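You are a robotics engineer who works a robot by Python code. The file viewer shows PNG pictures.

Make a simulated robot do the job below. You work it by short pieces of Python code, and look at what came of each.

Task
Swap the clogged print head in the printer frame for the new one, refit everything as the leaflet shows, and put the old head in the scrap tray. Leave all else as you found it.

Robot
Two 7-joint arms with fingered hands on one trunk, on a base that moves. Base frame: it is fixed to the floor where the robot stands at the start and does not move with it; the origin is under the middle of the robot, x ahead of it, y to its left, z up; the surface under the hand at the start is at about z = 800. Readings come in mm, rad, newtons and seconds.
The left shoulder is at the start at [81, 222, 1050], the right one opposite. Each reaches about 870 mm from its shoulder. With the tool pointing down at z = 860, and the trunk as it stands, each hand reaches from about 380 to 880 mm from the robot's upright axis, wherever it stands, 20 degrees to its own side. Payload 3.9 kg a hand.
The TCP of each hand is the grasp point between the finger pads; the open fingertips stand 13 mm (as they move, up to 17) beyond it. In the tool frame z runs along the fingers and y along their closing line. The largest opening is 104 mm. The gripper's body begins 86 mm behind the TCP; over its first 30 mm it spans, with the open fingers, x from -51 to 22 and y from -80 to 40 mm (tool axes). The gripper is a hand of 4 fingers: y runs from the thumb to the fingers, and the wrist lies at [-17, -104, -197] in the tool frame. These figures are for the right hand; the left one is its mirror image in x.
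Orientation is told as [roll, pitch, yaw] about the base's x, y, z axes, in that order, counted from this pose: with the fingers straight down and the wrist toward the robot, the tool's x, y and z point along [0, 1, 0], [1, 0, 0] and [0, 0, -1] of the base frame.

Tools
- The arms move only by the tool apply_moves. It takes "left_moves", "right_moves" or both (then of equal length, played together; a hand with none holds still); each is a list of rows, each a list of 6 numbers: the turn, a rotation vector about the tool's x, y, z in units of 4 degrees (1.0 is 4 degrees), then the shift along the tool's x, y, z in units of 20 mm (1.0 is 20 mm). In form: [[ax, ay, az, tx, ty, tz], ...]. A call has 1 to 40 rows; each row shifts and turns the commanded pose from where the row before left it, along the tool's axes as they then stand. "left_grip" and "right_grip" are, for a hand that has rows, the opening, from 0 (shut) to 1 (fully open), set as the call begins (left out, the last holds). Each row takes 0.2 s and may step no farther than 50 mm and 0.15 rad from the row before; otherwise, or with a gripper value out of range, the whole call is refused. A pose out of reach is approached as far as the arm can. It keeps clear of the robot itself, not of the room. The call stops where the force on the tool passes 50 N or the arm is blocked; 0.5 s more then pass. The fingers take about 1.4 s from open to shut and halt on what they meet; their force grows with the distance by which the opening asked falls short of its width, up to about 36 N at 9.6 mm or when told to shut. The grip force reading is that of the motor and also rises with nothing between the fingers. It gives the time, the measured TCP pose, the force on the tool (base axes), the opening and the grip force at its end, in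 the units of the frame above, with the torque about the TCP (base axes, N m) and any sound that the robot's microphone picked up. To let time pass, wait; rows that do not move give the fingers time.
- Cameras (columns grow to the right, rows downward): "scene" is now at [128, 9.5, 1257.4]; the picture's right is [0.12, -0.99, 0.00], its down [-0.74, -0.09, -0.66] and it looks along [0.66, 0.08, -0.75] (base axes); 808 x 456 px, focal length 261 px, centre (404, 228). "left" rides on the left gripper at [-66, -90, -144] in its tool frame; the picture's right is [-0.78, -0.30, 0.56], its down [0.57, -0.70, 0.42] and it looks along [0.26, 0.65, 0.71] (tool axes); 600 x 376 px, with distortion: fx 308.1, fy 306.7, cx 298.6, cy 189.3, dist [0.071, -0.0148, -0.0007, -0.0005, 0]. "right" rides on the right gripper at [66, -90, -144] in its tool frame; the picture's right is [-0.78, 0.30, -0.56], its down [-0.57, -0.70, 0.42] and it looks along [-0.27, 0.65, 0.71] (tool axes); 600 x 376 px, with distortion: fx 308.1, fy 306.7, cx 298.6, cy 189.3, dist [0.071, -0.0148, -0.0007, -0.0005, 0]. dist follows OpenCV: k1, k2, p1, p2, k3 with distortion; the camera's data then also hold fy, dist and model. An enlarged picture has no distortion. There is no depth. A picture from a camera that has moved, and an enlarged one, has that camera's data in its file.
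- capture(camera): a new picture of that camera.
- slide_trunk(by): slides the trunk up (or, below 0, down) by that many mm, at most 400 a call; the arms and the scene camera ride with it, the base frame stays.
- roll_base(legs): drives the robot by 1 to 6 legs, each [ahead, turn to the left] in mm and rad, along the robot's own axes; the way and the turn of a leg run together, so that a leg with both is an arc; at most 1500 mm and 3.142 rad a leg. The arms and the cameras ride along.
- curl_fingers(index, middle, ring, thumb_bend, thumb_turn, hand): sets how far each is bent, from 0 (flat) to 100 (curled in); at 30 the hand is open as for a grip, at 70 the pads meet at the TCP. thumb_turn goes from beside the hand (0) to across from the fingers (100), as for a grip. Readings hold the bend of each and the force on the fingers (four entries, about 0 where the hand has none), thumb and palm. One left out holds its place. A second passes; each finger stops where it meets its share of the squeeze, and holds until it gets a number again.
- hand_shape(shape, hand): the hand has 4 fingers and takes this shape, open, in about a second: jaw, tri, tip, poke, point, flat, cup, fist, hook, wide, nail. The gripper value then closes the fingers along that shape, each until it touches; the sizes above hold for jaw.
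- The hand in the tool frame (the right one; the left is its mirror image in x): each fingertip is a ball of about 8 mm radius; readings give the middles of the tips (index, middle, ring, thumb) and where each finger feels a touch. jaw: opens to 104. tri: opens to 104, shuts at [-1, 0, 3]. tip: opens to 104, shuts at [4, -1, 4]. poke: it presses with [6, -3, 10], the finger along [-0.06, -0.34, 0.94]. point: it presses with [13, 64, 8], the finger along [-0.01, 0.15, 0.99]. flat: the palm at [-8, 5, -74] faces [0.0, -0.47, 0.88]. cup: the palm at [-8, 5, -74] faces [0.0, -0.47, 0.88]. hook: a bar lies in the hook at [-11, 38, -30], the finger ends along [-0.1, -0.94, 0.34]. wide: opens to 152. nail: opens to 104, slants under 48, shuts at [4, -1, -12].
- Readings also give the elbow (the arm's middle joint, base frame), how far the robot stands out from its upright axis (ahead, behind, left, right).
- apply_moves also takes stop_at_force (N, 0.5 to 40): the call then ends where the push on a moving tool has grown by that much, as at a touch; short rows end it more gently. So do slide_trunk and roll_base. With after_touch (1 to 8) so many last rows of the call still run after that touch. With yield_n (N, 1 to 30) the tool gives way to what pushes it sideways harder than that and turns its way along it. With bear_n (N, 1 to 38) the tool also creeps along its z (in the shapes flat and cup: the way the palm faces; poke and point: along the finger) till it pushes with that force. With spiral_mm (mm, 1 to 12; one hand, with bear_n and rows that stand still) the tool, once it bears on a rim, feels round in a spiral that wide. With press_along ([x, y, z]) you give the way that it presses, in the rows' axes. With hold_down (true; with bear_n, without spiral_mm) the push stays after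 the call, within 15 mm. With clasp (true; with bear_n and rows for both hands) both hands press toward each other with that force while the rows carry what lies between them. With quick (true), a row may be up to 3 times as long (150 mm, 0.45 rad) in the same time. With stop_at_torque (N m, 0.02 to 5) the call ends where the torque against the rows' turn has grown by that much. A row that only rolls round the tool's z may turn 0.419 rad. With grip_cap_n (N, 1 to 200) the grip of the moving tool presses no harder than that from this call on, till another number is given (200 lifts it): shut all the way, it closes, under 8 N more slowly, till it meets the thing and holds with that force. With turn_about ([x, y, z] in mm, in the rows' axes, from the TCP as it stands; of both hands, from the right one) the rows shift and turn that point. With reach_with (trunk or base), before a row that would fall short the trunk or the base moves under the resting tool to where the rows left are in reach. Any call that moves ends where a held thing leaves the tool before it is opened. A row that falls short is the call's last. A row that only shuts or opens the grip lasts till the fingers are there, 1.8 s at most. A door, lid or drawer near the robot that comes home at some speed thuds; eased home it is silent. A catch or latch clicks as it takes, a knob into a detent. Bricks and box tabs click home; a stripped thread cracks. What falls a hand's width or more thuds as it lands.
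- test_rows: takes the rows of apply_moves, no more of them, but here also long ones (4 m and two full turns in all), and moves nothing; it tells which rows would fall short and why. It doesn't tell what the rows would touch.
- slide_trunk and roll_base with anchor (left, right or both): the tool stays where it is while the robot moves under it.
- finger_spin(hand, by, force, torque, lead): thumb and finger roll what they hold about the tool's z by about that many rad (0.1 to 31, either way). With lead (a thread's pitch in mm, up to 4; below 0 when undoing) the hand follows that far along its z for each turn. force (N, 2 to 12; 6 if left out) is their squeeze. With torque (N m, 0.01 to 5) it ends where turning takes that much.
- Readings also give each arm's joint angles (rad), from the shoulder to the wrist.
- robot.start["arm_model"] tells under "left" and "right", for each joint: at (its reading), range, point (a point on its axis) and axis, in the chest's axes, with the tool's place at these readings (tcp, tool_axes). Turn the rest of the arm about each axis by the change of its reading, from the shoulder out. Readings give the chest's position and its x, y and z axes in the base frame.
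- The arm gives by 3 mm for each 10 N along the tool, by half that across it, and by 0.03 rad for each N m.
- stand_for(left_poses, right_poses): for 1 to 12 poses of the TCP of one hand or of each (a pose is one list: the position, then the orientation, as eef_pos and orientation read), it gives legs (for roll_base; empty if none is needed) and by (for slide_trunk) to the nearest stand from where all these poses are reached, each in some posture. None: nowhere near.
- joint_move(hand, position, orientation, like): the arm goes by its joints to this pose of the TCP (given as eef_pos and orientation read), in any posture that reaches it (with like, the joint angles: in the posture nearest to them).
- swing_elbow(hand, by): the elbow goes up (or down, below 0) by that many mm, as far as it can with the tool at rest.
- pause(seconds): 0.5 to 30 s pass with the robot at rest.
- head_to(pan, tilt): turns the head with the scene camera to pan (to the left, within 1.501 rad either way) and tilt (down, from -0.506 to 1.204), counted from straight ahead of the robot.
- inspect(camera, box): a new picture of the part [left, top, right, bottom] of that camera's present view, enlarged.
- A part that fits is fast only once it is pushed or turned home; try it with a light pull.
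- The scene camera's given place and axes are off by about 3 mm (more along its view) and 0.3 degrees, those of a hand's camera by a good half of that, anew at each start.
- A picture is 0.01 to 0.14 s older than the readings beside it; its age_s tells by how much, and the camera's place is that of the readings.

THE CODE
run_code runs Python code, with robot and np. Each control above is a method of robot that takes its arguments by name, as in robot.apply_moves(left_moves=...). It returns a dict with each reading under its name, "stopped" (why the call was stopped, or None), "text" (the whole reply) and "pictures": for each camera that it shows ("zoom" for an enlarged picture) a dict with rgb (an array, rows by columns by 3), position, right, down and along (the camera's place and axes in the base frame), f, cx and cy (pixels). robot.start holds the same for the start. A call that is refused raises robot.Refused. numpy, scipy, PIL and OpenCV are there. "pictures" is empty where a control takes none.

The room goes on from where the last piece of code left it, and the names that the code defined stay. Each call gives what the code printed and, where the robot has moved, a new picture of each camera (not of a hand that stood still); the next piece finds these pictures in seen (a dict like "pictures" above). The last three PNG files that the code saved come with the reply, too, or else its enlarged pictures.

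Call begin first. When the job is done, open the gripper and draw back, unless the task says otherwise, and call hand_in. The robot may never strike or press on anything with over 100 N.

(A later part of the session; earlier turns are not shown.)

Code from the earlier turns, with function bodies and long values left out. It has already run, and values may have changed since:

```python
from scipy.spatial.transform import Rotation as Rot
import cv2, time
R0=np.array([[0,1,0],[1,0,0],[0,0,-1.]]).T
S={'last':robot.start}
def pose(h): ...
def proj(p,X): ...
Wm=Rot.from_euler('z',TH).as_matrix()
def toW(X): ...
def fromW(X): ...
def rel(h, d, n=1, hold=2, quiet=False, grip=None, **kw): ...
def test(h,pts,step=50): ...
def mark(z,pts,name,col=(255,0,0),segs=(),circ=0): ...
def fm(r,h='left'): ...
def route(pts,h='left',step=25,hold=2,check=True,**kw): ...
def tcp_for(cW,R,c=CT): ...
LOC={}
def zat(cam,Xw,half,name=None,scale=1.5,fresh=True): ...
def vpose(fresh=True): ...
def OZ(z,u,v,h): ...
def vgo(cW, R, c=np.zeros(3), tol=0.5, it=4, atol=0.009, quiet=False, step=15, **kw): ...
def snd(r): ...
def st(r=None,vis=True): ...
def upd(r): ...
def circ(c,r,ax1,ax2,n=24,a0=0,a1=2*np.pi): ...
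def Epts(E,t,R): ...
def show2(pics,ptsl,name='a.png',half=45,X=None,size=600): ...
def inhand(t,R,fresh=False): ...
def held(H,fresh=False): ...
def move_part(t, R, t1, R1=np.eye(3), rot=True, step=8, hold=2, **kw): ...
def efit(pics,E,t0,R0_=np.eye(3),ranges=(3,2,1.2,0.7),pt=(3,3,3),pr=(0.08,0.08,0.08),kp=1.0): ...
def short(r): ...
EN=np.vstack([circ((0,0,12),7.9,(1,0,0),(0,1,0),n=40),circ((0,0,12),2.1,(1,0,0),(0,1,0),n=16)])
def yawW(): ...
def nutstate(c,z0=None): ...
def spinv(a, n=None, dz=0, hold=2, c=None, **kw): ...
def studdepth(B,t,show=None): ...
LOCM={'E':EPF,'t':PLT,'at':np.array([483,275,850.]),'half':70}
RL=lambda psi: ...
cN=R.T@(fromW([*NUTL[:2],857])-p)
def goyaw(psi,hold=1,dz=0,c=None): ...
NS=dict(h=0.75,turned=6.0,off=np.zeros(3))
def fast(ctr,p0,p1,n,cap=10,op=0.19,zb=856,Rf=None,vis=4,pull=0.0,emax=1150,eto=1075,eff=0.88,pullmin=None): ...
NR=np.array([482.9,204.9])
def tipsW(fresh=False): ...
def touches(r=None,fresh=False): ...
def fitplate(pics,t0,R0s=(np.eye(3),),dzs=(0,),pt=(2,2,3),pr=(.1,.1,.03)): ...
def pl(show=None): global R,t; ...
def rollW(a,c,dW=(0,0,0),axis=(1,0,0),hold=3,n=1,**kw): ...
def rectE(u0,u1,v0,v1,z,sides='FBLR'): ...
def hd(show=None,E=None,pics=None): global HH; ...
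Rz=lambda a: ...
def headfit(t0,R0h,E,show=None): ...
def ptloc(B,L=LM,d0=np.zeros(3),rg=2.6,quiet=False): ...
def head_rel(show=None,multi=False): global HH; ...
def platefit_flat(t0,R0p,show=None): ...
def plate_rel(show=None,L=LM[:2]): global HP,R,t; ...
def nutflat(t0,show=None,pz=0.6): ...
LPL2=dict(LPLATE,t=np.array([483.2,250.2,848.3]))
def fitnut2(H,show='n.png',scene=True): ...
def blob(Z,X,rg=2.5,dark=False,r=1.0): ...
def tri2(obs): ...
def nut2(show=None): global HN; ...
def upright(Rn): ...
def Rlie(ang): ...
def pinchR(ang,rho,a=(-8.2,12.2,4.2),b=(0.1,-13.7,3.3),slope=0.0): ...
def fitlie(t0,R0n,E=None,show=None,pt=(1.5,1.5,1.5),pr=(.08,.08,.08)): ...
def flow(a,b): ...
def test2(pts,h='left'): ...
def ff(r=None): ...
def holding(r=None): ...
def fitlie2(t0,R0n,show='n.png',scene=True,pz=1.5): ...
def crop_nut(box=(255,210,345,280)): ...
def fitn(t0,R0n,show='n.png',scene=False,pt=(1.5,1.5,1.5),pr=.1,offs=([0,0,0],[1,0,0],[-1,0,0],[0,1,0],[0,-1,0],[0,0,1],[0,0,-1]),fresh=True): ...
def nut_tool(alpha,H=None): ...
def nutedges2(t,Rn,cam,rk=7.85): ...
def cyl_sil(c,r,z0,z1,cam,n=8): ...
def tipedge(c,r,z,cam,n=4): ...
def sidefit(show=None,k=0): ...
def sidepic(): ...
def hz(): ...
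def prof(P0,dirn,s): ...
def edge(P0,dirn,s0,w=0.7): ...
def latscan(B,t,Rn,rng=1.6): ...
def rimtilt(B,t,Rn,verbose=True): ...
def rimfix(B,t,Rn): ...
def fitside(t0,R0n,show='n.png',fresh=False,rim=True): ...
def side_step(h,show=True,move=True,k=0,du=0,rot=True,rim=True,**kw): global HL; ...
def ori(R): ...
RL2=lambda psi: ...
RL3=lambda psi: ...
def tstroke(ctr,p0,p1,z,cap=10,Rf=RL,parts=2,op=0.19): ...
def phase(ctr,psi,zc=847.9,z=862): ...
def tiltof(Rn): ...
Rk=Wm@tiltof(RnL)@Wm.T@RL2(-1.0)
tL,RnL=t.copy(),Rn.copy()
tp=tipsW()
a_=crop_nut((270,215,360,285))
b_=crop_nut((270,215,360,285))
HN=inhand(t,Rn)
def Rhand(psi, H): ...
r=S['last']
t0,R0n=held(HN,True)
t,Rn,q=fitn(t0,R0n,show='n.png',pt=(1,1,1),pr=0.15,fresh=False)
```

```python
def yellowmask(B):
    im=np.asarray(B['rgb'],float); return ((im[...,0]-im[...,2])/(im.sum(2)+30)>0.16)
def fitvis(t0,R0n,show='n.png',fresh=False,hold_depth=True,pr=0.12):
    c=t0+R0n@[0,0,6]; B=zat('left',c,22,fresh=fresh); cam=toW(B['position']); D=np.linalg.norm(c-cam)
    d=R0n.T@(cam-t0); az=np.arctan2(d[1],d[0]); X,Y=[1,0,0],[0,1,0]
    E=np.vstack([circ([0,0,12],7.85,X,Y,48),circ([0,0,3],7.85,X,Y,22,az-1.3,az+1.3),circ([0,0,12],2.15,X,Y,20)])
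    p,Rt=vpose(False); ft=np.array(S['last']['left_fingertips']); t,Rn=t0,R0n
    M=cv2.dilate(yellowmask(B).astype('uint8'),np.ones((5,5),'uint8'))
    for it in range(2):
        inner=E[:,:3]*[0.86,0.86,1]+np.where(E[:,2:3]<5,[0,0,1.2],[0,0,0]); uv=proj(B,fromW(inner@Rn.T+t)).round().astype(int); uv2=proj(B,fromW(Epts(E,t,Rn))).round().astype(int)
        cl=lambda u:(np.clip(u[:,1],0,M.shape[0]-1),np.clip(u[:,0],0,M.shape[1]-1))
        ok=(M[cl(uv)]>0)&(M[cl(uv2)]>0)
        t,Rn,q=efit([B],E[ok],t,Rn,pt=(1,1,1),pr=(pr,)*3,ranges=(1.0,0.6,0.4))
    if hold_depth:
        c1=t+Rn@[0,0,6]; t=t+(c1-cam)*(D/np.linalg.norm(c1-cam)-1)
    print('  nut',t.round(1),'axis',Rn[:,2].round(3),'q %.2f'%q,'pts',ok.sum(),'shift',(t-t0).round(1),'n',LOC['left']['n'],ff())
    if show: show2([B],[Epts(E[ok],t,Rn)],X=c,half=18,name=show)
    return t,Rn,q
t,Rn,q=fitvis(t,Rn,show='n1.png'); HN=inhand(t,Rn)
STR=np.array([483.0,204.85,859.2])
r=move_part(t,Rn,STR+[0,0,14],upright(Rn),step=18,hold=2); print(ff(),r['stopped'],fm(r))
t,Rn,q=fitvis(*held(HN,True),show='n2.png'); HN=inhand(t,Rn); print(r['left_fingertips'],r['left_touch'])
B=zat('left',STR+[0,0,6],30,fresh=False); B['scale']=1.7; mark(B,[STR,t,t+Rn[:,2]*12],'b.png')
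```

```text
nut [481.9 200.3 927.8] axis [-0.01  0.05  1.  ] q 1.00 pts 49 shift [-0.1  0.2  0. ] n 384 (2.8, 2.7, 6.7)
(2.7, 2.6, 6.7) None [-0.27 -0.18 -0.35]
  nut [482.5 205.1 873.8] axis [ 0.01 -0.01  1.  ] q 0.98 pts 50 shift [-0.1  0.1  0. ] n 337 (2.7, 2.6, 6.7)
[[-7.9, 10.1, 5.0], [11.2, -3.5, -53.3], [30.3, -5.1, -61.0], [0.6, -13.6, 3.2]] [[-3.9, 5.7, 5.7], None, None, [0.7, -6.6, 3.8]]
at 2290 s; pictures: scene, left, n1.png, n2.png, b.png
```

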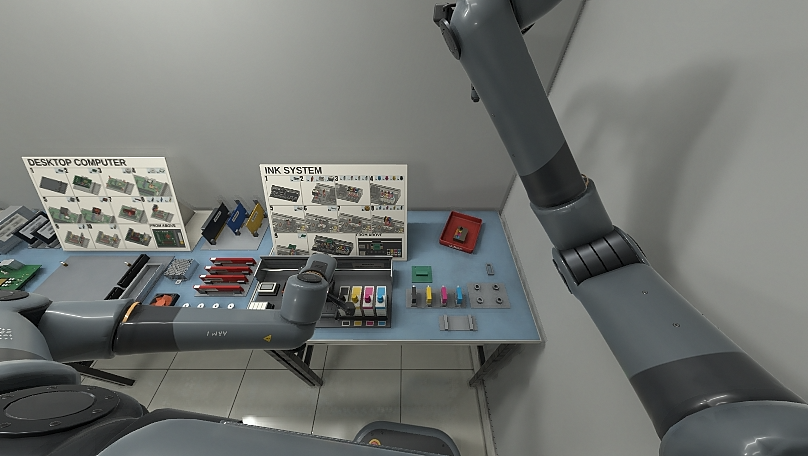

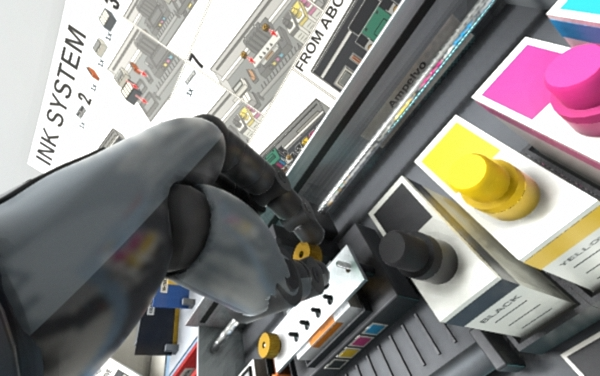

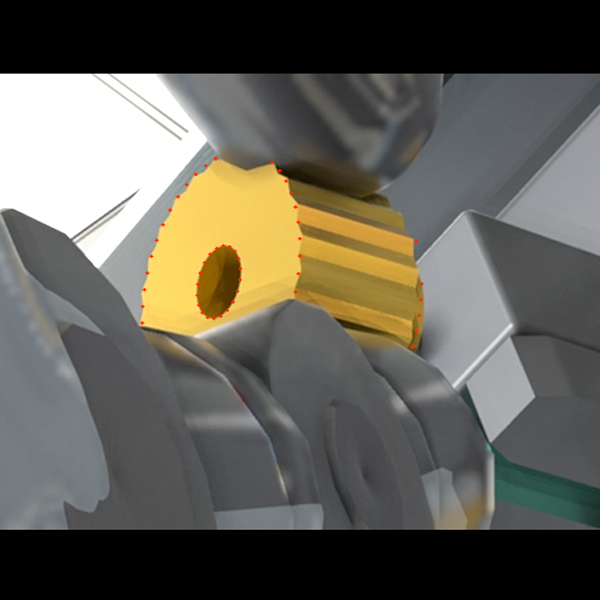

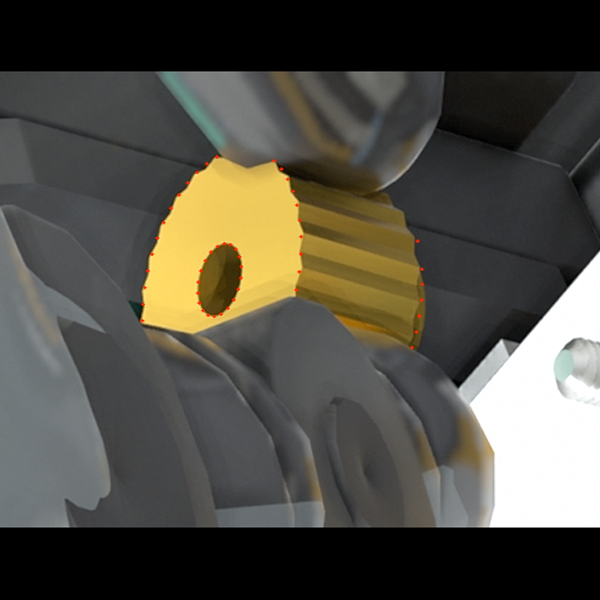

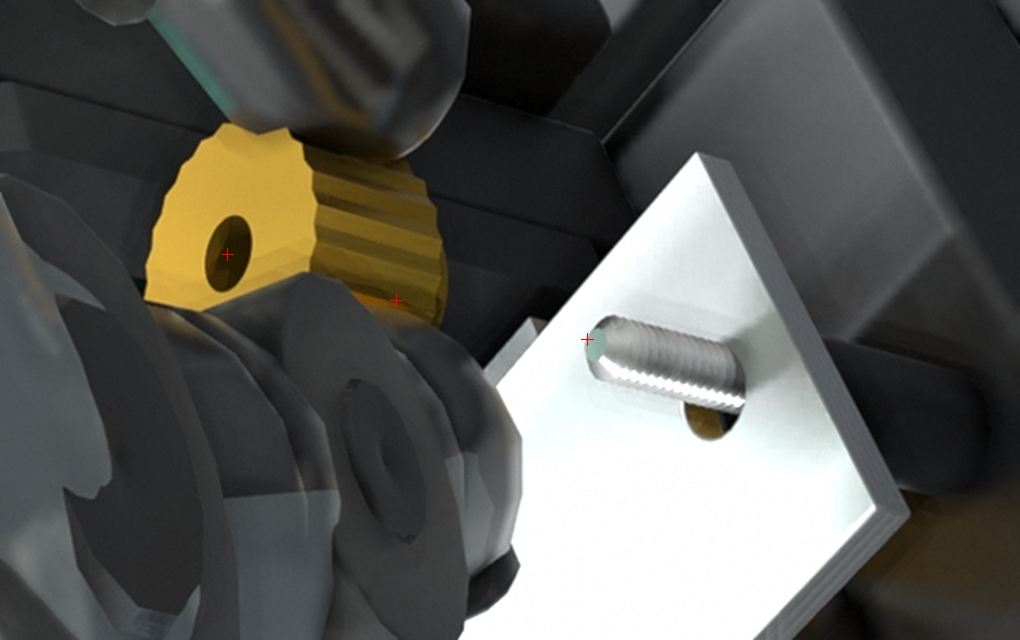

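```python
tip=OZ(B,597,347,858.7); print(tip)
tgt=np.array([*(0.6*tip[:2]+0.4*STR[:2]),858.9]); tgt[:2]=tip[:2]*0.75+STR[:2]*0.25
r=move_part(t,Rn,tgt+[0,0,2.5],upright(Rn),step=6,hold=2,stop_at_force=3); print(ff(),r['stopped'],fm(r))
t,Rn,q=fitvis(*held(HN,True),show=None); HN=inhand(t,Rn); print('err',(t-tgt).round(2))
if np.linalg.norm((t-tgt)[:2])>0.45:
    r=move_part(t,Rn,tgt+[0,0,1.8],upright(Rn),rot=False,hold=2); t,Rn,q=fitvis(*held(HN,True),show=None); HN=inhand(t,Rn); print('err',(t-tgt).round(2))
for i in range(5):
    e=(tgt-t)[:2]*0.6 if t[2]>858.5 else np.zeros(2)
    r=rel('left',[*e,-1.2],hold=3,quiet=True); t,Rn,q=fitvis(*held(HN,True),show='n.png'); print('   F',fm(r).round(1),'err',(t-tgt).round(2))
    if fm(r)[2]>0.8 or q<0.6: break
```

```text
[482.46 204.78 858.7 ]
(2.8, 2.8, 6.2) None [ 0.06 -0.4  -0.07]
  nut [482.5 204.6 861.7] axis [ 0.01 -0.01  1.  ] q 0.98 pts 49 shift [0.1 0.2 0.4] n 328 (2.8, 2.8, 6.2)
err [-0.14 -0.2   2.83]
  nut [482.6 205.1 860.8] axis [ 0.03 -0.01  1.  ] q 1.00 pts 51 shift [0.  0.2 0.3] n 300 (2.9, 2.9, 6.2)
   F [0.  0.2 0.4] err [0.05 0.28 1.87]
  nut [482.8 204.8 860.9] axis [ 0.03 -0.02  1.  ] q 0.98 pts 50 shift [0.2 0.2 0.5] n 310 (3.1, 3.1, 6.1)
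   F [-0.3  0.   1.9] err [ 0.17 -0.04  1.95]
at 2293 s; pictures: scene, left, n.png
```

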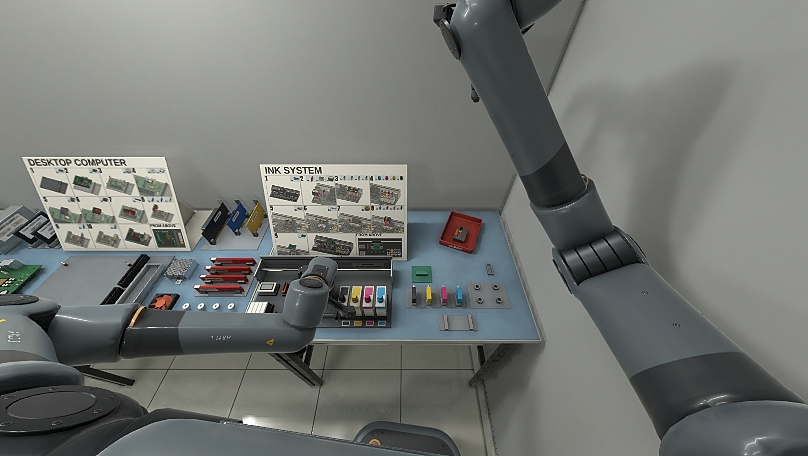

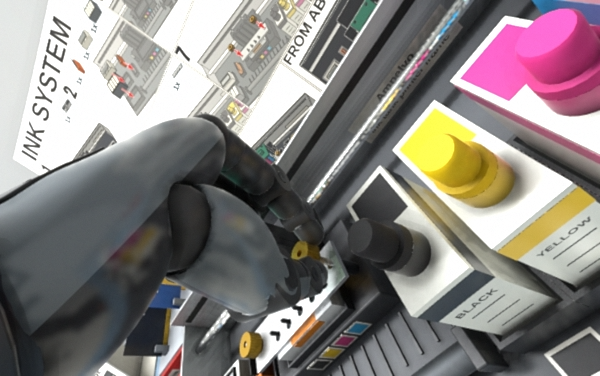

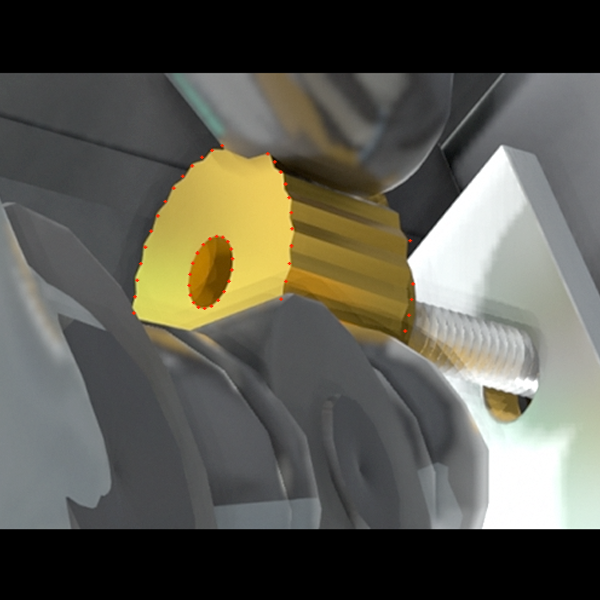

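```python
cam=toW(LOC['left']['pic']['position']); c_=t+Rn@[0,0,6]; dv=(c_-cam)/np.linalg.norm(c_-cam); k_=(858.8-t[2])/dv[2]; print(dv,k_)
t=t+dv*k_; HN=inhand(t,Rn); print(t,HN[0])
r=rel('left',[0,0,2.2],hold=1,quiet=True)
t,Rn,q=fitvis(*held(HN,True),show=None); HN=inhand(t,Rn)
r=move_part(t,Rn,tgt+[0,0,1.0],upright(Rn),hold=2); t,Rn,q=fitvis(*held(HN,True),show=None); HN=inhand(t,Rn); print('err',(t-tgt).round(2))
for i in range(5):
    e=(tgt-t)[:2]*0.6 if t[2]>858.3 else np.zeros(2)
    r=rel('left',[*e,-1.1],hold=3,quiet=True); t,Rn,q=fitvis(*held(HN,True),show='n.png'); print('   F',fm(r).round(1),'err',(t-tgt).round(2))
    if fm(r)[2]>0.8 or q<0.6: break
```

```text
[ 0.63  0.53 -0.57] 3.5797239120389706
[485.01 206.65 858.8 ] [-1.08 -0.84 13.47]
  nut [484.7 206.9 859.1] axis [ 0.   -0.05  1.  ] q 0.98 pts 55 shift [ 0.1  0.2 -0. ] n 294 (3.1, 2.9, 6.1)
  nut [483.4 205.1 860.4] axis [0.01 0.01 1.  ] q 0.96 pts 53 shift [-0.2 -0.2 -0.4] n 320 (3.0, 2.8, 6.1)
err [0.82 0.32 1.49]
  nut [481.7 204.7 858.9] axis [0.01 0.02 1.  ] q 0.95 pts 55 shift [-0.1 -0.  -0. ] n 324 (3.0, 3.0, 6.1)
   F [0.2 0.1 0.1] err [-0.88 -0.05 -0.  ]
  nut [482.7 204.6 857.8] axis [0.02 0.02 1.  ] q 0.94 pts 54 shift [-0.1 -0.1 -0.1] n 341 (2.9, 3.0, 6.1)
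   F [-0.   0.4 -0.2] err [ 0.12 -0.2  -1.13]
  nut [482.9 204.7 856.3] axis [0.02 0.04 1.  ] q 0.96 pts 54 shift [-0.2 -0.1 -0.1] n 325 (2.9, 3.0, 6.1)
   F [-0.1 -0.1 -0.2] err [ 0.3  -0.12 -2.55]
  nut [482.4 204.7 855.8] axis [0.01 0.02 1.  ] q 0.96 pts 54 shift [-0.1 -0.  -0. ] n 326 (2.8, 2.8, 6.1)
   F [ 0.1  0.1 -0.2] err [-0.18 -0.14 -3.07]
  nut [482.7 204.7 854.6] axis [0.02 0.03 1.  ] q 1.00 pts 55 shift [-0.2 -0.1 -0.1] n 325 (2.9, 2.9, 6.1)
   F [-0.1 -0.4  0.1] err [ 0.09 -0.08 -4.35]
at 2299 s; pictures: scene, left, n.png
```

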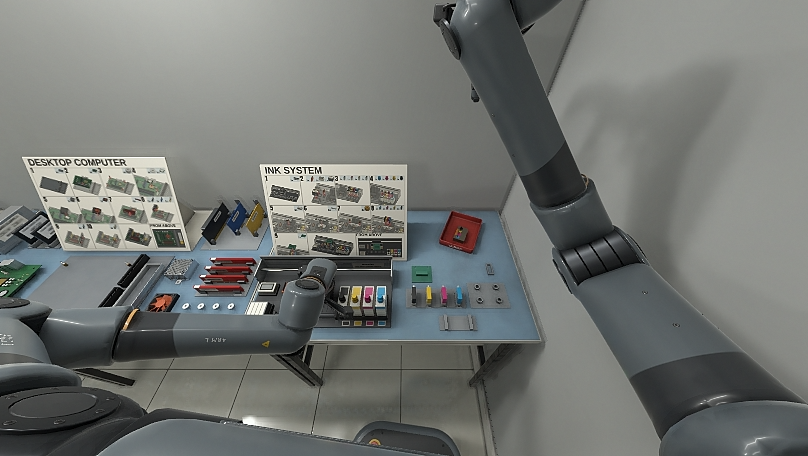

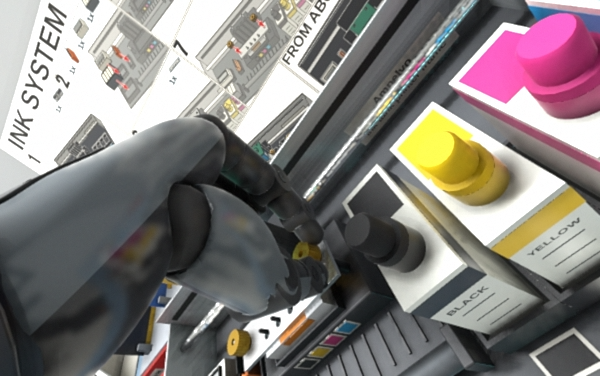

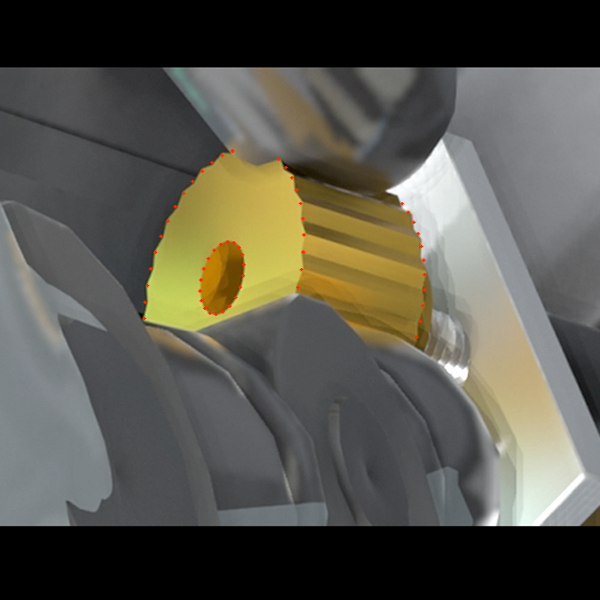

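```python
for i in range(4):
    r=rel('left',[0,0,-1.1],hold=3,quiet=True); t,Rn,q=fitvis(*held(HN,True),show=None); print('   F',fm(r).round(1),'err',(t-tgt).round(2),snd(r))
    if fm(r)[2]>0.7 or t[2]<851.0: break
r=upd(robot.apply_moves(left_moves=[[0]*6]*3,left_grip=0.22)); st(vis=False)
B,t,k=nutstate(NR,850.6); show2([B],[Epts(EN,t,np.eye(3))],X=t+[0,0,6],half=24,name='n.png'); touches(None); print(S['last']['left_elbow'],S['last']['left_joint angles'])
```

```text
nut [482.6 204.7 853.3] axis [0.02 0.04 1.  ] q 0.98 pts 55 shift [-0.2 -0.1 -0.1] n 313 (2.8, 3.1, 6.1)
   F [-0.2  0.1 -0.1] err [-0.   -0.07 -5.57] []
  nut [482.5 204.2 852.5] axis [0.01 0.03 1.  ] q 1.00 pts 54 shift [-0.3 -0.1 -0.2] n 305 (2.6, 3.1, 6.1)
   F [-0.8 -0.3 -0. ] err [-0.06 -0.56 -6.41] []
  nut [482.3 204.3 851. ] axis [0. 0. 1.] q 1.00 pts 53 shift [-0.   0.1 -0. ] n 307 (2.7, 2.4, 6.1)
   F [ 0.3 -0.4 -0.7] err [-0.25 -0.46 -7.94] []
   Fm [-0.1 -0.1 -0.2] fing [0.0, 0.0] bend [61.0, 61.0]  
  nut [483.02 204.77 850.43] q 1.00 teeth 24 phase 0.123 amp 0.06
   tips [[500.7, 193.3, 860.0], [470.8, 200.8, 912.2], [467.1, 218.1, 923.8], [461.4, 205.3, 859.7]]
   touch [None, None, None, None] [0.0, 0.0, 0.1, 0.1, 0.0, 0.1] F [-0.1 -0.1 -0.2] gap 20.6
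[166.5, 483.6, 1202.7] [0.456, 1.272, -1.407, 2.147, -0.208, -1.178, 1.623]
at 2304 s; pictures: scene, left, n.png
```

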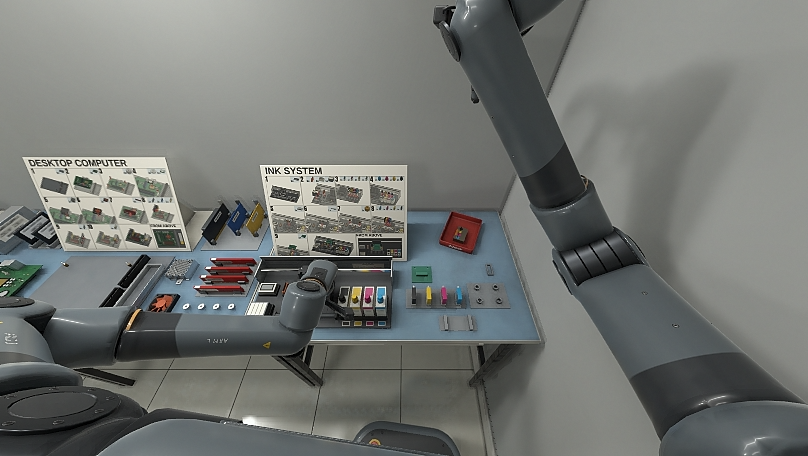

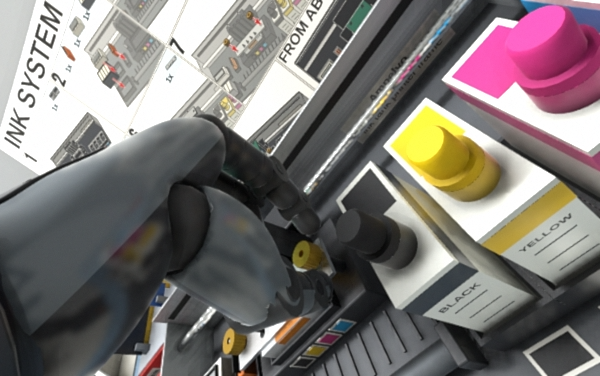

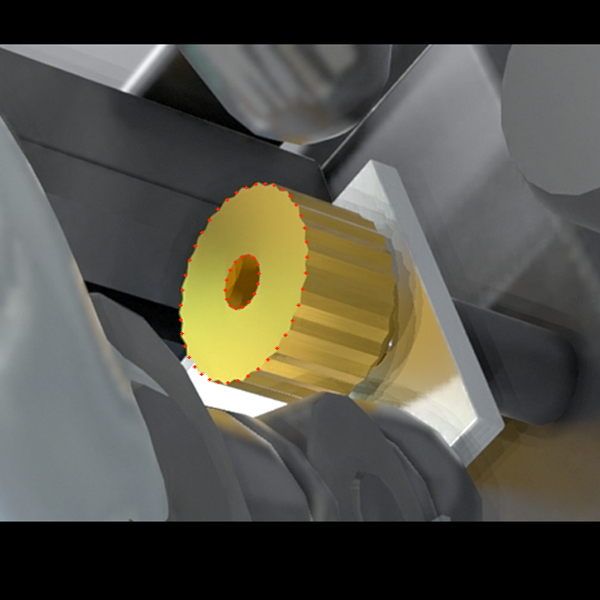

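```python
upd(robot.apply_moves(left_moves=[[0]*6]*2,left_grip=0.19))
NS.update(h=2.85,turned=0.0,off=np.zeros(3))
vgo([*NR,859.6],RL3(-0.1),c=cN,it=2,stop_at_force=4); touches(None,False)
print(test('left',[(tcp_for([*NR,859],RL(p_),cN),RL(p_)) for p_ in (0.55,-0.3,0.55,-0.3)]))
ok=fast(NR,0.5,-0.3,5,cap=7,zb=856.4,Rf=RL3,vis=2,pull=-0.2,emax=None)
print(ok,S['last']['left_elbow'],S['last']['left_joint angles'])
if ok is True:
    goyaw(-0.1,dz=0.5); B,t,k=nutstate(NR,850.2); show2([B],[Epts(EN,t,np.eye(3))],X=t+[0,0,6],half=24,name='n.png')
```

```text
vgo it 2 err [ 0.35 -0.02 -0.57] ang [ 4.  5. -2.] n 313 F [ 0.8 -0.1  0.4]
   tips [[499.3, 198.7, 861.9], [472.4, 204.3, 912.5], [468.5, 221.3, 924.5], [465.3, 209.4, 858.9]]
   touch [None, None, None, None] [0.1, 0.1, 0.0, 0.0, 0.1, 0.0] F [-0.1 -0.2  0.5] gap 21.1
every row is in reach
 -0.8 h2.77 F0 [-0.  -0.1 -0.1] gap 12.1 10.8 F [-0.9 -1.5  0.2] T 0.011 fing [2.7, 7.0]   
 -1.6 h2.69 F0 [-0.2 -0.   0.1] gap 10.2 11.4 F [-2.  -0.7  1. ] T 0.003 fing [5.0, 7.8]   
 -2.4 h2.61 F0 [ 0.3 -0.2  0. ] gap 5.0 5.1 F [-0.8 -0.7  0.3] T 0.071 fing [7.9, 9.6]   
 -3.2 h2.54 F0 [0.2 0.7 0.1] gap 11.0 11.8 F [-2.1 -1.3  0.5] T 0.013 fing [6.2, 8.8]   
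 -4.0 h2.46 F0 [ 0.3 -0.3 -0. ] gap 9.9 10.9 F [-0.5 -0.6  0.6] T -0.039 fing [3.1, 3.7]   
True [158.4, 490.2, 1222.5] [0.464, 1.358, -1.433, 2.138, -0.284, -0.976, 1.55]
  nut [482.92 204.91 850.05] q 1.00 teeth 24 phase 0.111 amp 0.04
at 2344 s; pictures: scene, left, n.png
```

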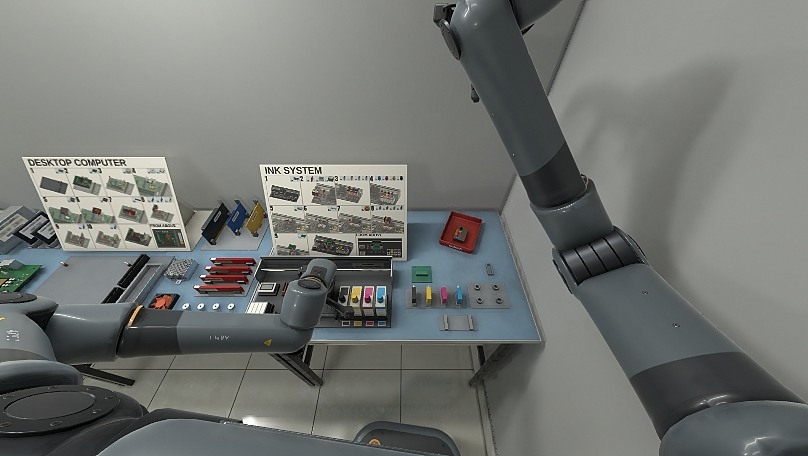

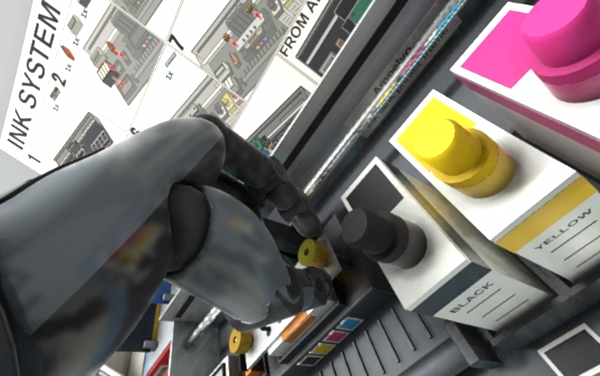

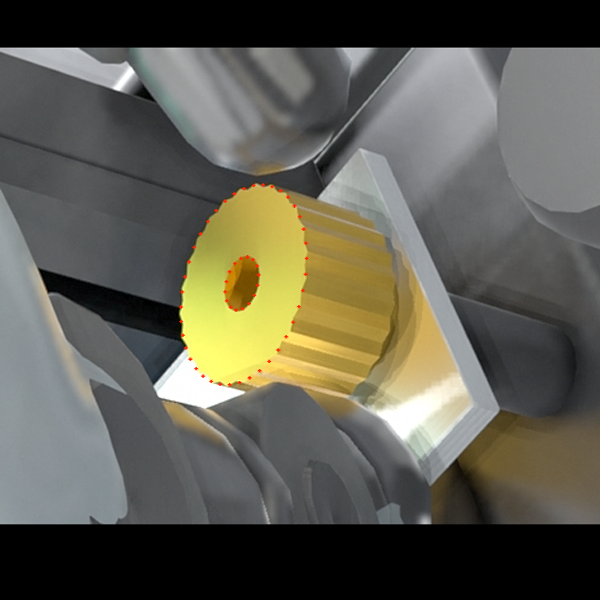

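```python
ok=fast(NR,0.55,-0.3,14,cap=9,zb=856.5,Rf=RL,vis=2,pull=0.0,emax=1240,eto=1170)
print(ok,S['last']['left_elbow'],S['last']['left_joint angles'])
if ok is True:
    goyaw(-0.1,dz=0.5); B,t,k=nutstate(NR,849.0); show2([B],[Epts(EN,t,np.eye(3))],X=t+[0,0,6],half=24,name='n.png')
```

```text
-4.8 h2.37 F0 [-0.1  0.1  0. ] gap 12.0 10.9 F [-0.5 -2.   0.2] T 0.080 fing [7.5, 10.0]   
 -5.7 h2.29 F0 [0.  0.2 0.5] gap 11.4 11.7 F [-0.6 -0.7  0.4] T 0.071 fing [7.8, 9.5]   
 -6.5 h2.21 F0 [-0.3  0.1  0.2] gap 12.1 12.1 F [-1.5 -1.6  0.6] T 0.032 fing [7.4, 10.8]   
 -7.4 h2.12 F0 [-0.3  0.2  0.6] gap 9.5 8.5 F [ 0.6 -1.2  2.5] T 0.119 fing [9.1, 11.0]   
 -8.2 h2.04 F0 [-0.9 -0.1  0.4] gap 11.5 11.6 F [-1.4 -2.2  0.8] T 0.112 fing [7.0, 9.8]   
 -9.1 h1.96 F0 [-0.1  0.3  0.8] gap 9.6 9.7 F [-1.8 -1.8  1.8] T 0.123 fing [7.3, 11.5]   
 -9.9 h1.87 F0 [0.2 0.1 0.5] gap 11.8 8.8 F [-1.4 -1.5  2.2] T 0.142 fing [7.5, 12.0]   
-10.8 h1.79 F0 [0.2 0.4 0.1] gap 9.5 9.4 F [-3.  -1.9  2.1] T 0.065 fing [7.4, 12.3]   
-11.6 h1.71 F0 [-0.4 -1.2  1.2] gap 9.8 9.8 F [-0.9 -1.5  3.2] T 0.131 fing [8.1, 12.3]   
-12.5 h1.62 F0 [0.1 0.2 0.3] gap 11.2 9.9 F [-1.6 -2.8  0.7] T 0.072 fing [8.2, 9.0]   
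-13.3 h1.54 F0 [-0.4  0.   0.3] gap 10.6 9.3 F [-1.4 -1.1  1.1] T 0.092 fing [7.3, 9.3]   
-14.2 h1.46 F0 [-0.4  0.1  0.5] gap 7.7 8.7 F [-3.7 -3.2  1.1] T 0.096 fing [8.2, 12.2]   
-15.0 h1.37 F0 [-0.6 -0.2  2.3] gap 12.9 11.6 F [-0.6 -2.6  2.8] T 0.120 fing [8.1, 10.6]   
-15.9 h1.29 F0 [ 0.1 -0.8 -0.2] gap 9.9 9.3 F [ 1.  -1.7  3.4] T 0.138 fing [9.6, 10.8]   
True [156.6, 492.2, 1226.7] [0.459, 1.361, -1.454, 2.114, -0.367, -0.955, 1.628]
  nut [482.83 205.01 848.89] q 0.98 teeth 24 phase 0.052 amp 0.05
at 2450 s; pictures: scene, n.png
```

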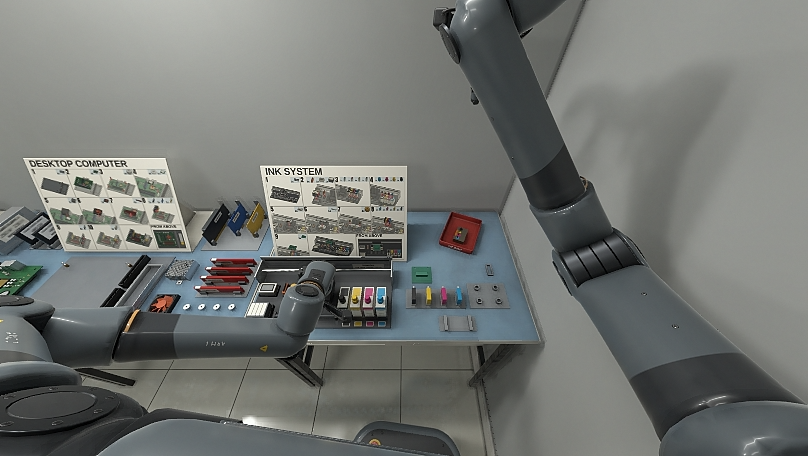

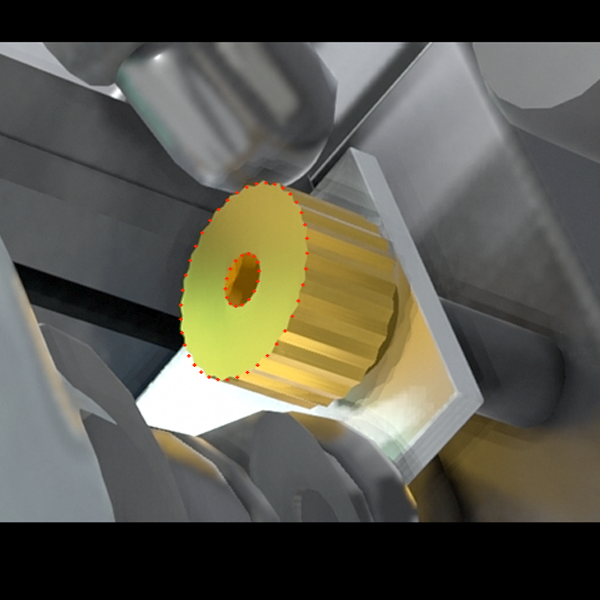

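```python
goyaw(0.55,dz=0); vgo([*NR,858.0],RL(0.55),c=cN,it=2,stop_at_force=5); touches(None)
r=upd(robot.apply_moves(left_moves=[[0]*6]*3,left_grip=0.0,grip_cap_n=9))
Tz=lambda r:(toW(r['left_wrist_torque'])-np.cross(toW(pose('left')[1]@cN)/1000,fm(r)))[2]
for i in range(4):
    r=spinv(-0.2125,c=cN,hold=3); print(round(yawW(),2),'T %.3f'%Tz(r),r['left_finger forces'],fm(r).round(1))
touches(r,True)
r=upd(robot.apply_moves(left_moves=[[0]*6]*2,left_grip=0.19)); NS['h']-=0.085; NS['turned']-=0.85
```

```text
vgo it 2 err [-0.55 -0.74  0.04] ang [ 4. -1.  0.] n 68 F [ 0.3 -0.4  0.2]
   tips [[500.7, 210.9, 861.0], [473.8, 197.2, 908.9], [460.6, 208.8, 921.7], [466.3, 198.7, 856.5]]
   touch [[510.4, 218.8, 873.4], None, None, None] [0.5, 0.1, 0.1, 0.0, 0.1, 0.0] F [-0.  -0.3 -0. ] gap 24.7
0.34 T -0.021 [3.4, 0.0, 0.0, 0.1, 2.9, 0.0] [0.6 0.3 0.2]
0.13 T -0.003 [3.6, 0.1, 0.0, 0.0, 2.8, 0.0] [1.5 0.1 0.3]
-0.09 T 0.039 [4.1, 0.1, 0.0, 0.1, 2.2, 0.0] [ 0.9 -1.1  0.5]
-0.3 T 0.109 [8.1, 0.1, 0.0, 0.0, 8.9, 0.0] [ 0.  -2.   2.3]
   tips [[493.6, 196.2, 859.0], [468.6, 203.7, 920.1], [470.8, 220.5, 931.3], [470.0, 212.2, 859.4]]
   touch [[489.3, 198.9, 860.7], None, None, [470.4, 214.6, 850.6]] [8.1, 0.1, 0.0, 0.0, 8.9, 0.0] F [ 0.  -2.   2.3] gap 12.6
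at 2461 s; pictures: scene, left
```

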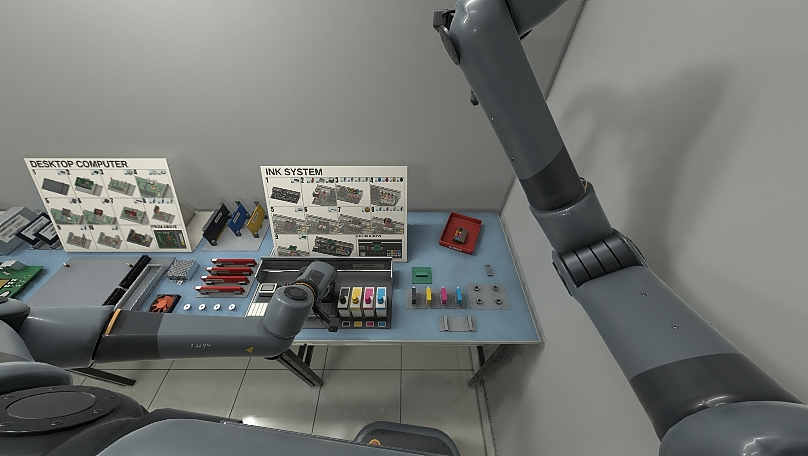

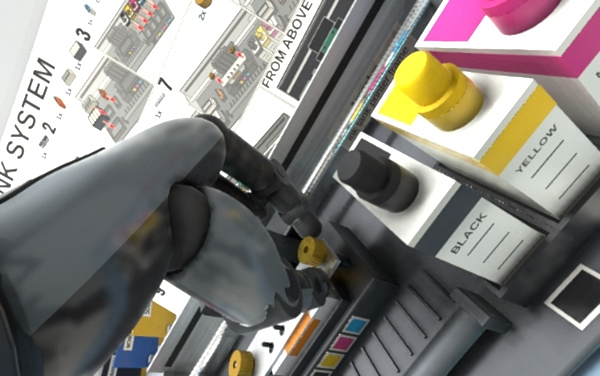

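```python
ok=fast(NR,0.52,-0.1,16,cap=9,zb=856.8,Rf=RL,vis=2,pull=0.0,emax=1240,eto=1170)
print(ok,S['last']['left_elbow'],S['last']['left_joint angles'])
if ok is True:
    goyaw(0.0,dz=0.5); B,t,k=nutstate(NR,848.0); studdepth(B,t,show='s.png'); show2([B],[Epts(EN,t,np.eye(3))],X=t+[0,0,6],half=24,name='n.png')
```

```text
-17.4 h1.15 F0 [-0.1  0.1 -0.3] gap 9.9 10.2 F [-0.5  0.3  0.6] T 0.061 fing [3.8, 4.4]   
-18.0 h1.08 F0 [ 0.1  0.1 -0.1] gap 9.8 9.5 F [ 1.8 -0.5  0. ] T 0.057 fing [8.6, 6.7]   
-18.6 h1.02 F0 [-0.3  0.3 -0.4] gap 15.3 11.9 F [-0.9 -0.6  0. ] T 0.032 fing [6.7, 7.8]   
-19.2 h0.96 F0 [-0.1  0.1  0.2] gap 11.8 12.5 F [ 2.2 -0.   0.7] T 0.046 fing [8.8, 6.7]   
-19.9 h0.90 F0 [0.1 0.1 0. ] gap 10.5 10.2 F [-0.2 -2.5  0.4] T 0.061 fing [8.1, 8.3]   
-20.5 h0.84 F0 [-0.8  0.7  0. ] gap 8.2 8.2 F [ 0.4 -1.   1.5] T 0.079 fing [9.2, 10.2]   
-21.1 h0.78 F0 [-0.   0.5  0.1] gap 12.4 12.2 F [-1.  -1.7  0.8] T 0.062 fing [7.2, 9.1]   
-21.7 h0.72 F0 [0.3 0.4 0. ] gap 8.3 8.4 F [ 0.6 -0.2  1.2] T 0.019 fing [8.7, 8.5]   
-22.3 h0.66 F0 [-0.  -0.2  0.5] gap 10.0 8.8 F [-0.4 -2.   0.6] T 0.111 fing [8.8, 9.9]   
-23.0 h0.60 F0 [ 0.  -0.   0.5] gap 10.3 10.5 F [-2.8 -4.3  0. ] T 0.095 fing [6.8, 9.9]   
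-23.6 h0.54 F0 [ 0.2 -0.4  2.6] gap 9.9 10.5 F [-2.7 -2.   2.2] T 0.135 fing [7.6, 11.4]   
-24.2 h0.48 F0 [-0.7 -0.1  0.4] gap 10.2 8.4 F [-0.6 -1.   0.6] T 0.041 fing [4.0, 5.9]   
-24.8 h0.42 F0 [-1.1 -0.1  0.5] gap 11.1 10.3 F [-0.8 -0.6  3. ] T 0.151 fing [8.1, 11.0]   
-25.4 h0.36 F0 [-0.5  0.7  0.8] gap 8.6 8.7 F [-0.9 -3.5  2.2] T 0.132 fing [8.3, 11.0]   
-26.1 h0.29 F0 [-2.3  1.2  3.3] gap 9.6 10.1 F [-3.5 -5.6  4.3] T 0.147 fing [6.5, 12.8]   
-26.7 h0.23 F0 [-0.6 -2.8  2.3] gap 8.1 6.9 F [-1.8 -0.9  7.6] T 0.253 fing [10.9, 17.6]   
True [167.1, 482.6, 1203.4] [0.466, 1.267, -1.445, 2.119, -0.262, -1.204, 1.667]
  nut [482.98 204.84 848.  ] q 0.98 teeth 24 phase 0.191 amp 0.05
  stud depth 1.44 contrast 19
at 2575 s; pictures: scene, left, s.png, n.png
```

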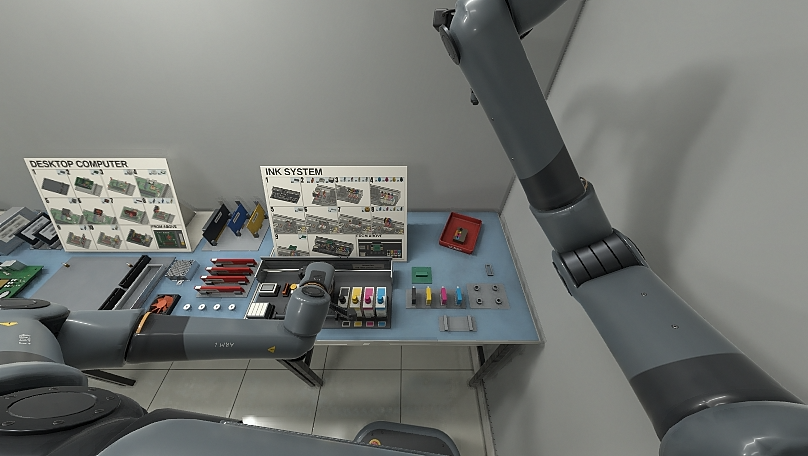

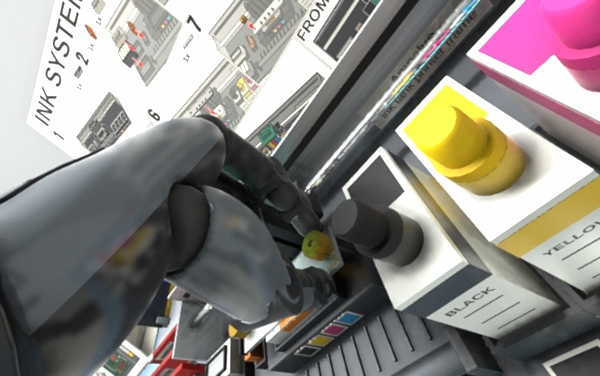

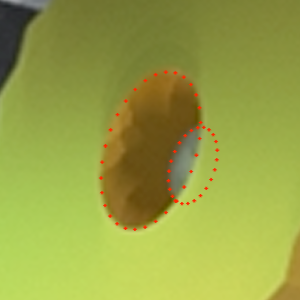

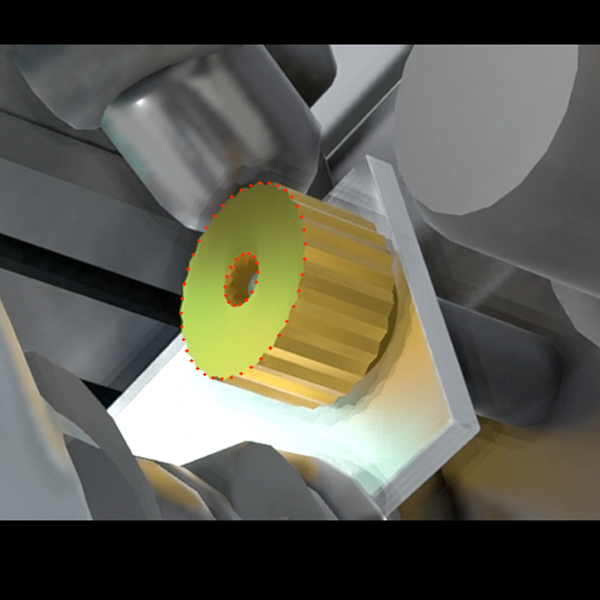

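```python
r=rel('left',[0,0,2],hold=1,quiet=True)
vgo([*NR,859],RL3(0.1),c=cN,it=3,stop_at_force=5); touches(None)
for i in range(7):
    Ts=tstroke(NR,0.52,0.0,857.6,cap=9,Rf=RL3,parts=1)
    if Ts.max()>0.13: break
vgo([*NR,859],RL3(0.1),c=cN,it=1,stop_at_force=5,quiet=True); B,t,k=nutstate(NR,847.7); studdepth(B,t,show='s.png'); print(S['last']['left_elbow'])
```

```text
vgo it 3 err [-0.27  0.35 -0.27] ang [-1.  5. -4.] n 232 F [-0.2 -0.8  0.2]
   tips [[501.5, 201.3, 861.2], [473.2, 202.5, 909.8], [466.2, 217.0, 922.7], [464.9, 205.4, 859.7]]
   touch [None, None, None, None] [0.1, 0.0, 0.0, 0.1, 0.1, 0.0] F [-0.2 -0.   0.3] gap 18.9
T0 0.015 closed -0.019 gap 10.3 | T 0.049 F [ 0.5 -0.   0.6] f (7.7, 7.9, 10.7) 
T0 -0.020 closed 0.059 gap 10.8 | T 0.028 F [ 1.  -1.5  0.4] f (8.2, 7.1, 10.8) 
T0 -0.000 closed 0.060 gap 10.3 | T 0.011 F [-0.5 -1.6 -0.3] f (4.4, 4.0, 8.6) 
T0 -0.009 closed 0.038 gap 10.3 | T 0.107 F [ 1.8 -3.1  0.2] f (9.1, 8.8, 9.7) 
T0 0.005 closed 0.049 gap 8.2 | T 0.038 F [ 1.1 -0.3  0.6] f (9.3, 8.1, 8.1) 
T0 -0.005 closed 0.001 gap 12.1 | T 0.060 F [-0.  -0.1  0.2] f (7.8, 7.9, 11.7) 
T0 -0.010 closed 0.021 gap 14.4 | T 0.030 F [-0.3 -0.5  0.1] f (2.9, 3.0, 13.6) 
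  nut [482.9  204.92 847.97] q 0.98 teeth 24 phase 0.132 amp 0.06
  stud depth 1.15 contrast 94
[184.8, 468.4, 1184.7]
at 2638 s; pictures: scene, left, s.png
```

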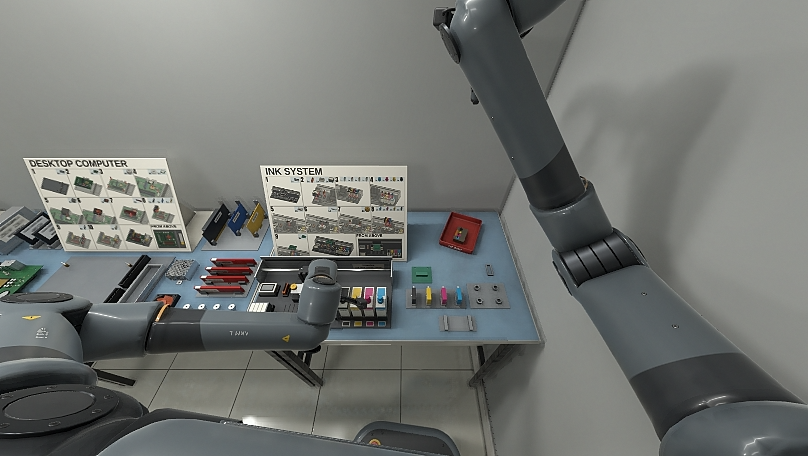

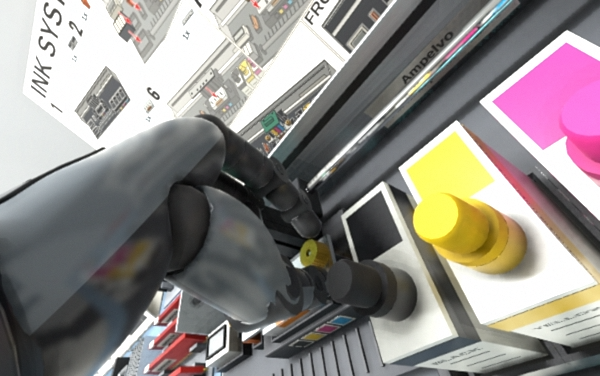

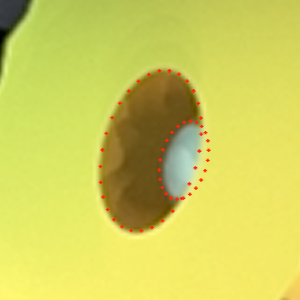

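```python
def phase2(ctr,psi=0.05,Rf=RL3):
    vgo([*ctr,859.5],Rf(psi),c=cN,it=1,stop_at_force=5,quiet=True); return phase(ctr,psi)
for i in range(7):
    Ts=tstroke(NR,0.52,0.0,857.2,cap=10,Rf=RL3,parts=1); phase2(NR)
```

```text
T0 -0.010 closed 0.019 gap 9.9 | T 0.028 F [ 1.  -0.5  0.3] f (8.8, 8.1, 10.9) 
  stud depth 1.17 contrast 136
  phase 0.114 amp 0.05 q 0.96
T0 0.010 closed 0.029 gap 10.9 | T 0.028 F [ 1.3 -1.2  0.5] f (9.3, 7.4, 10.4) 
  stud depth 1.15 contrast 115
  phase 0.084 amp 0.06 q 0.96
T0 -0.015 closed 0.050 gap 12.3 | T 0.040 F [-0.2 -2.2  0.2] f (9.0, 8.1, 11.8) 
  stud depth 1.17 contrast 134
  phase 0.056 amp 0.07 q 0.95
T0 0.005 closed 0.029 gap 11.4 | T 0.049 F [ 0.7 -1.9  0.7] f (8.2, 8.5, 11.1) 
  stud depth 1.15 contrast 135
  phase 0.048 amp 0.06 q 0.98
T0 0.005 closed 0.049 gap 13.8 | T 0.010 F [ 0.3 -1.2  0.4] f (3.7, 3.2, 11.1) 
  stud depth 1.16 contrast 138
  phase 0.232 amp 0.04 q 0.89
T0 0.010 closed 0.049 gap 9.1 | T 0.021 F [-0.5 -2.7 -0.1] f (8.7, 10.3, 9.0) 
  stud depth 1.17 contrast 145
  phase 0.067 amp 0.07 q 0.96
T0 0.010 closed 0.060 gap 10.6 | T 0.081 F [-0.7 -0.1  0.7] f (9.4, 9.4, 10.4) 
  stud depth 1.14 contrast 152
  phase 0.018 amp 0.05 q 0.95
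at 2706 s; pictures: scene, 4196_zoom.png, 4211_zoom.png, 4228_zoom.png
```

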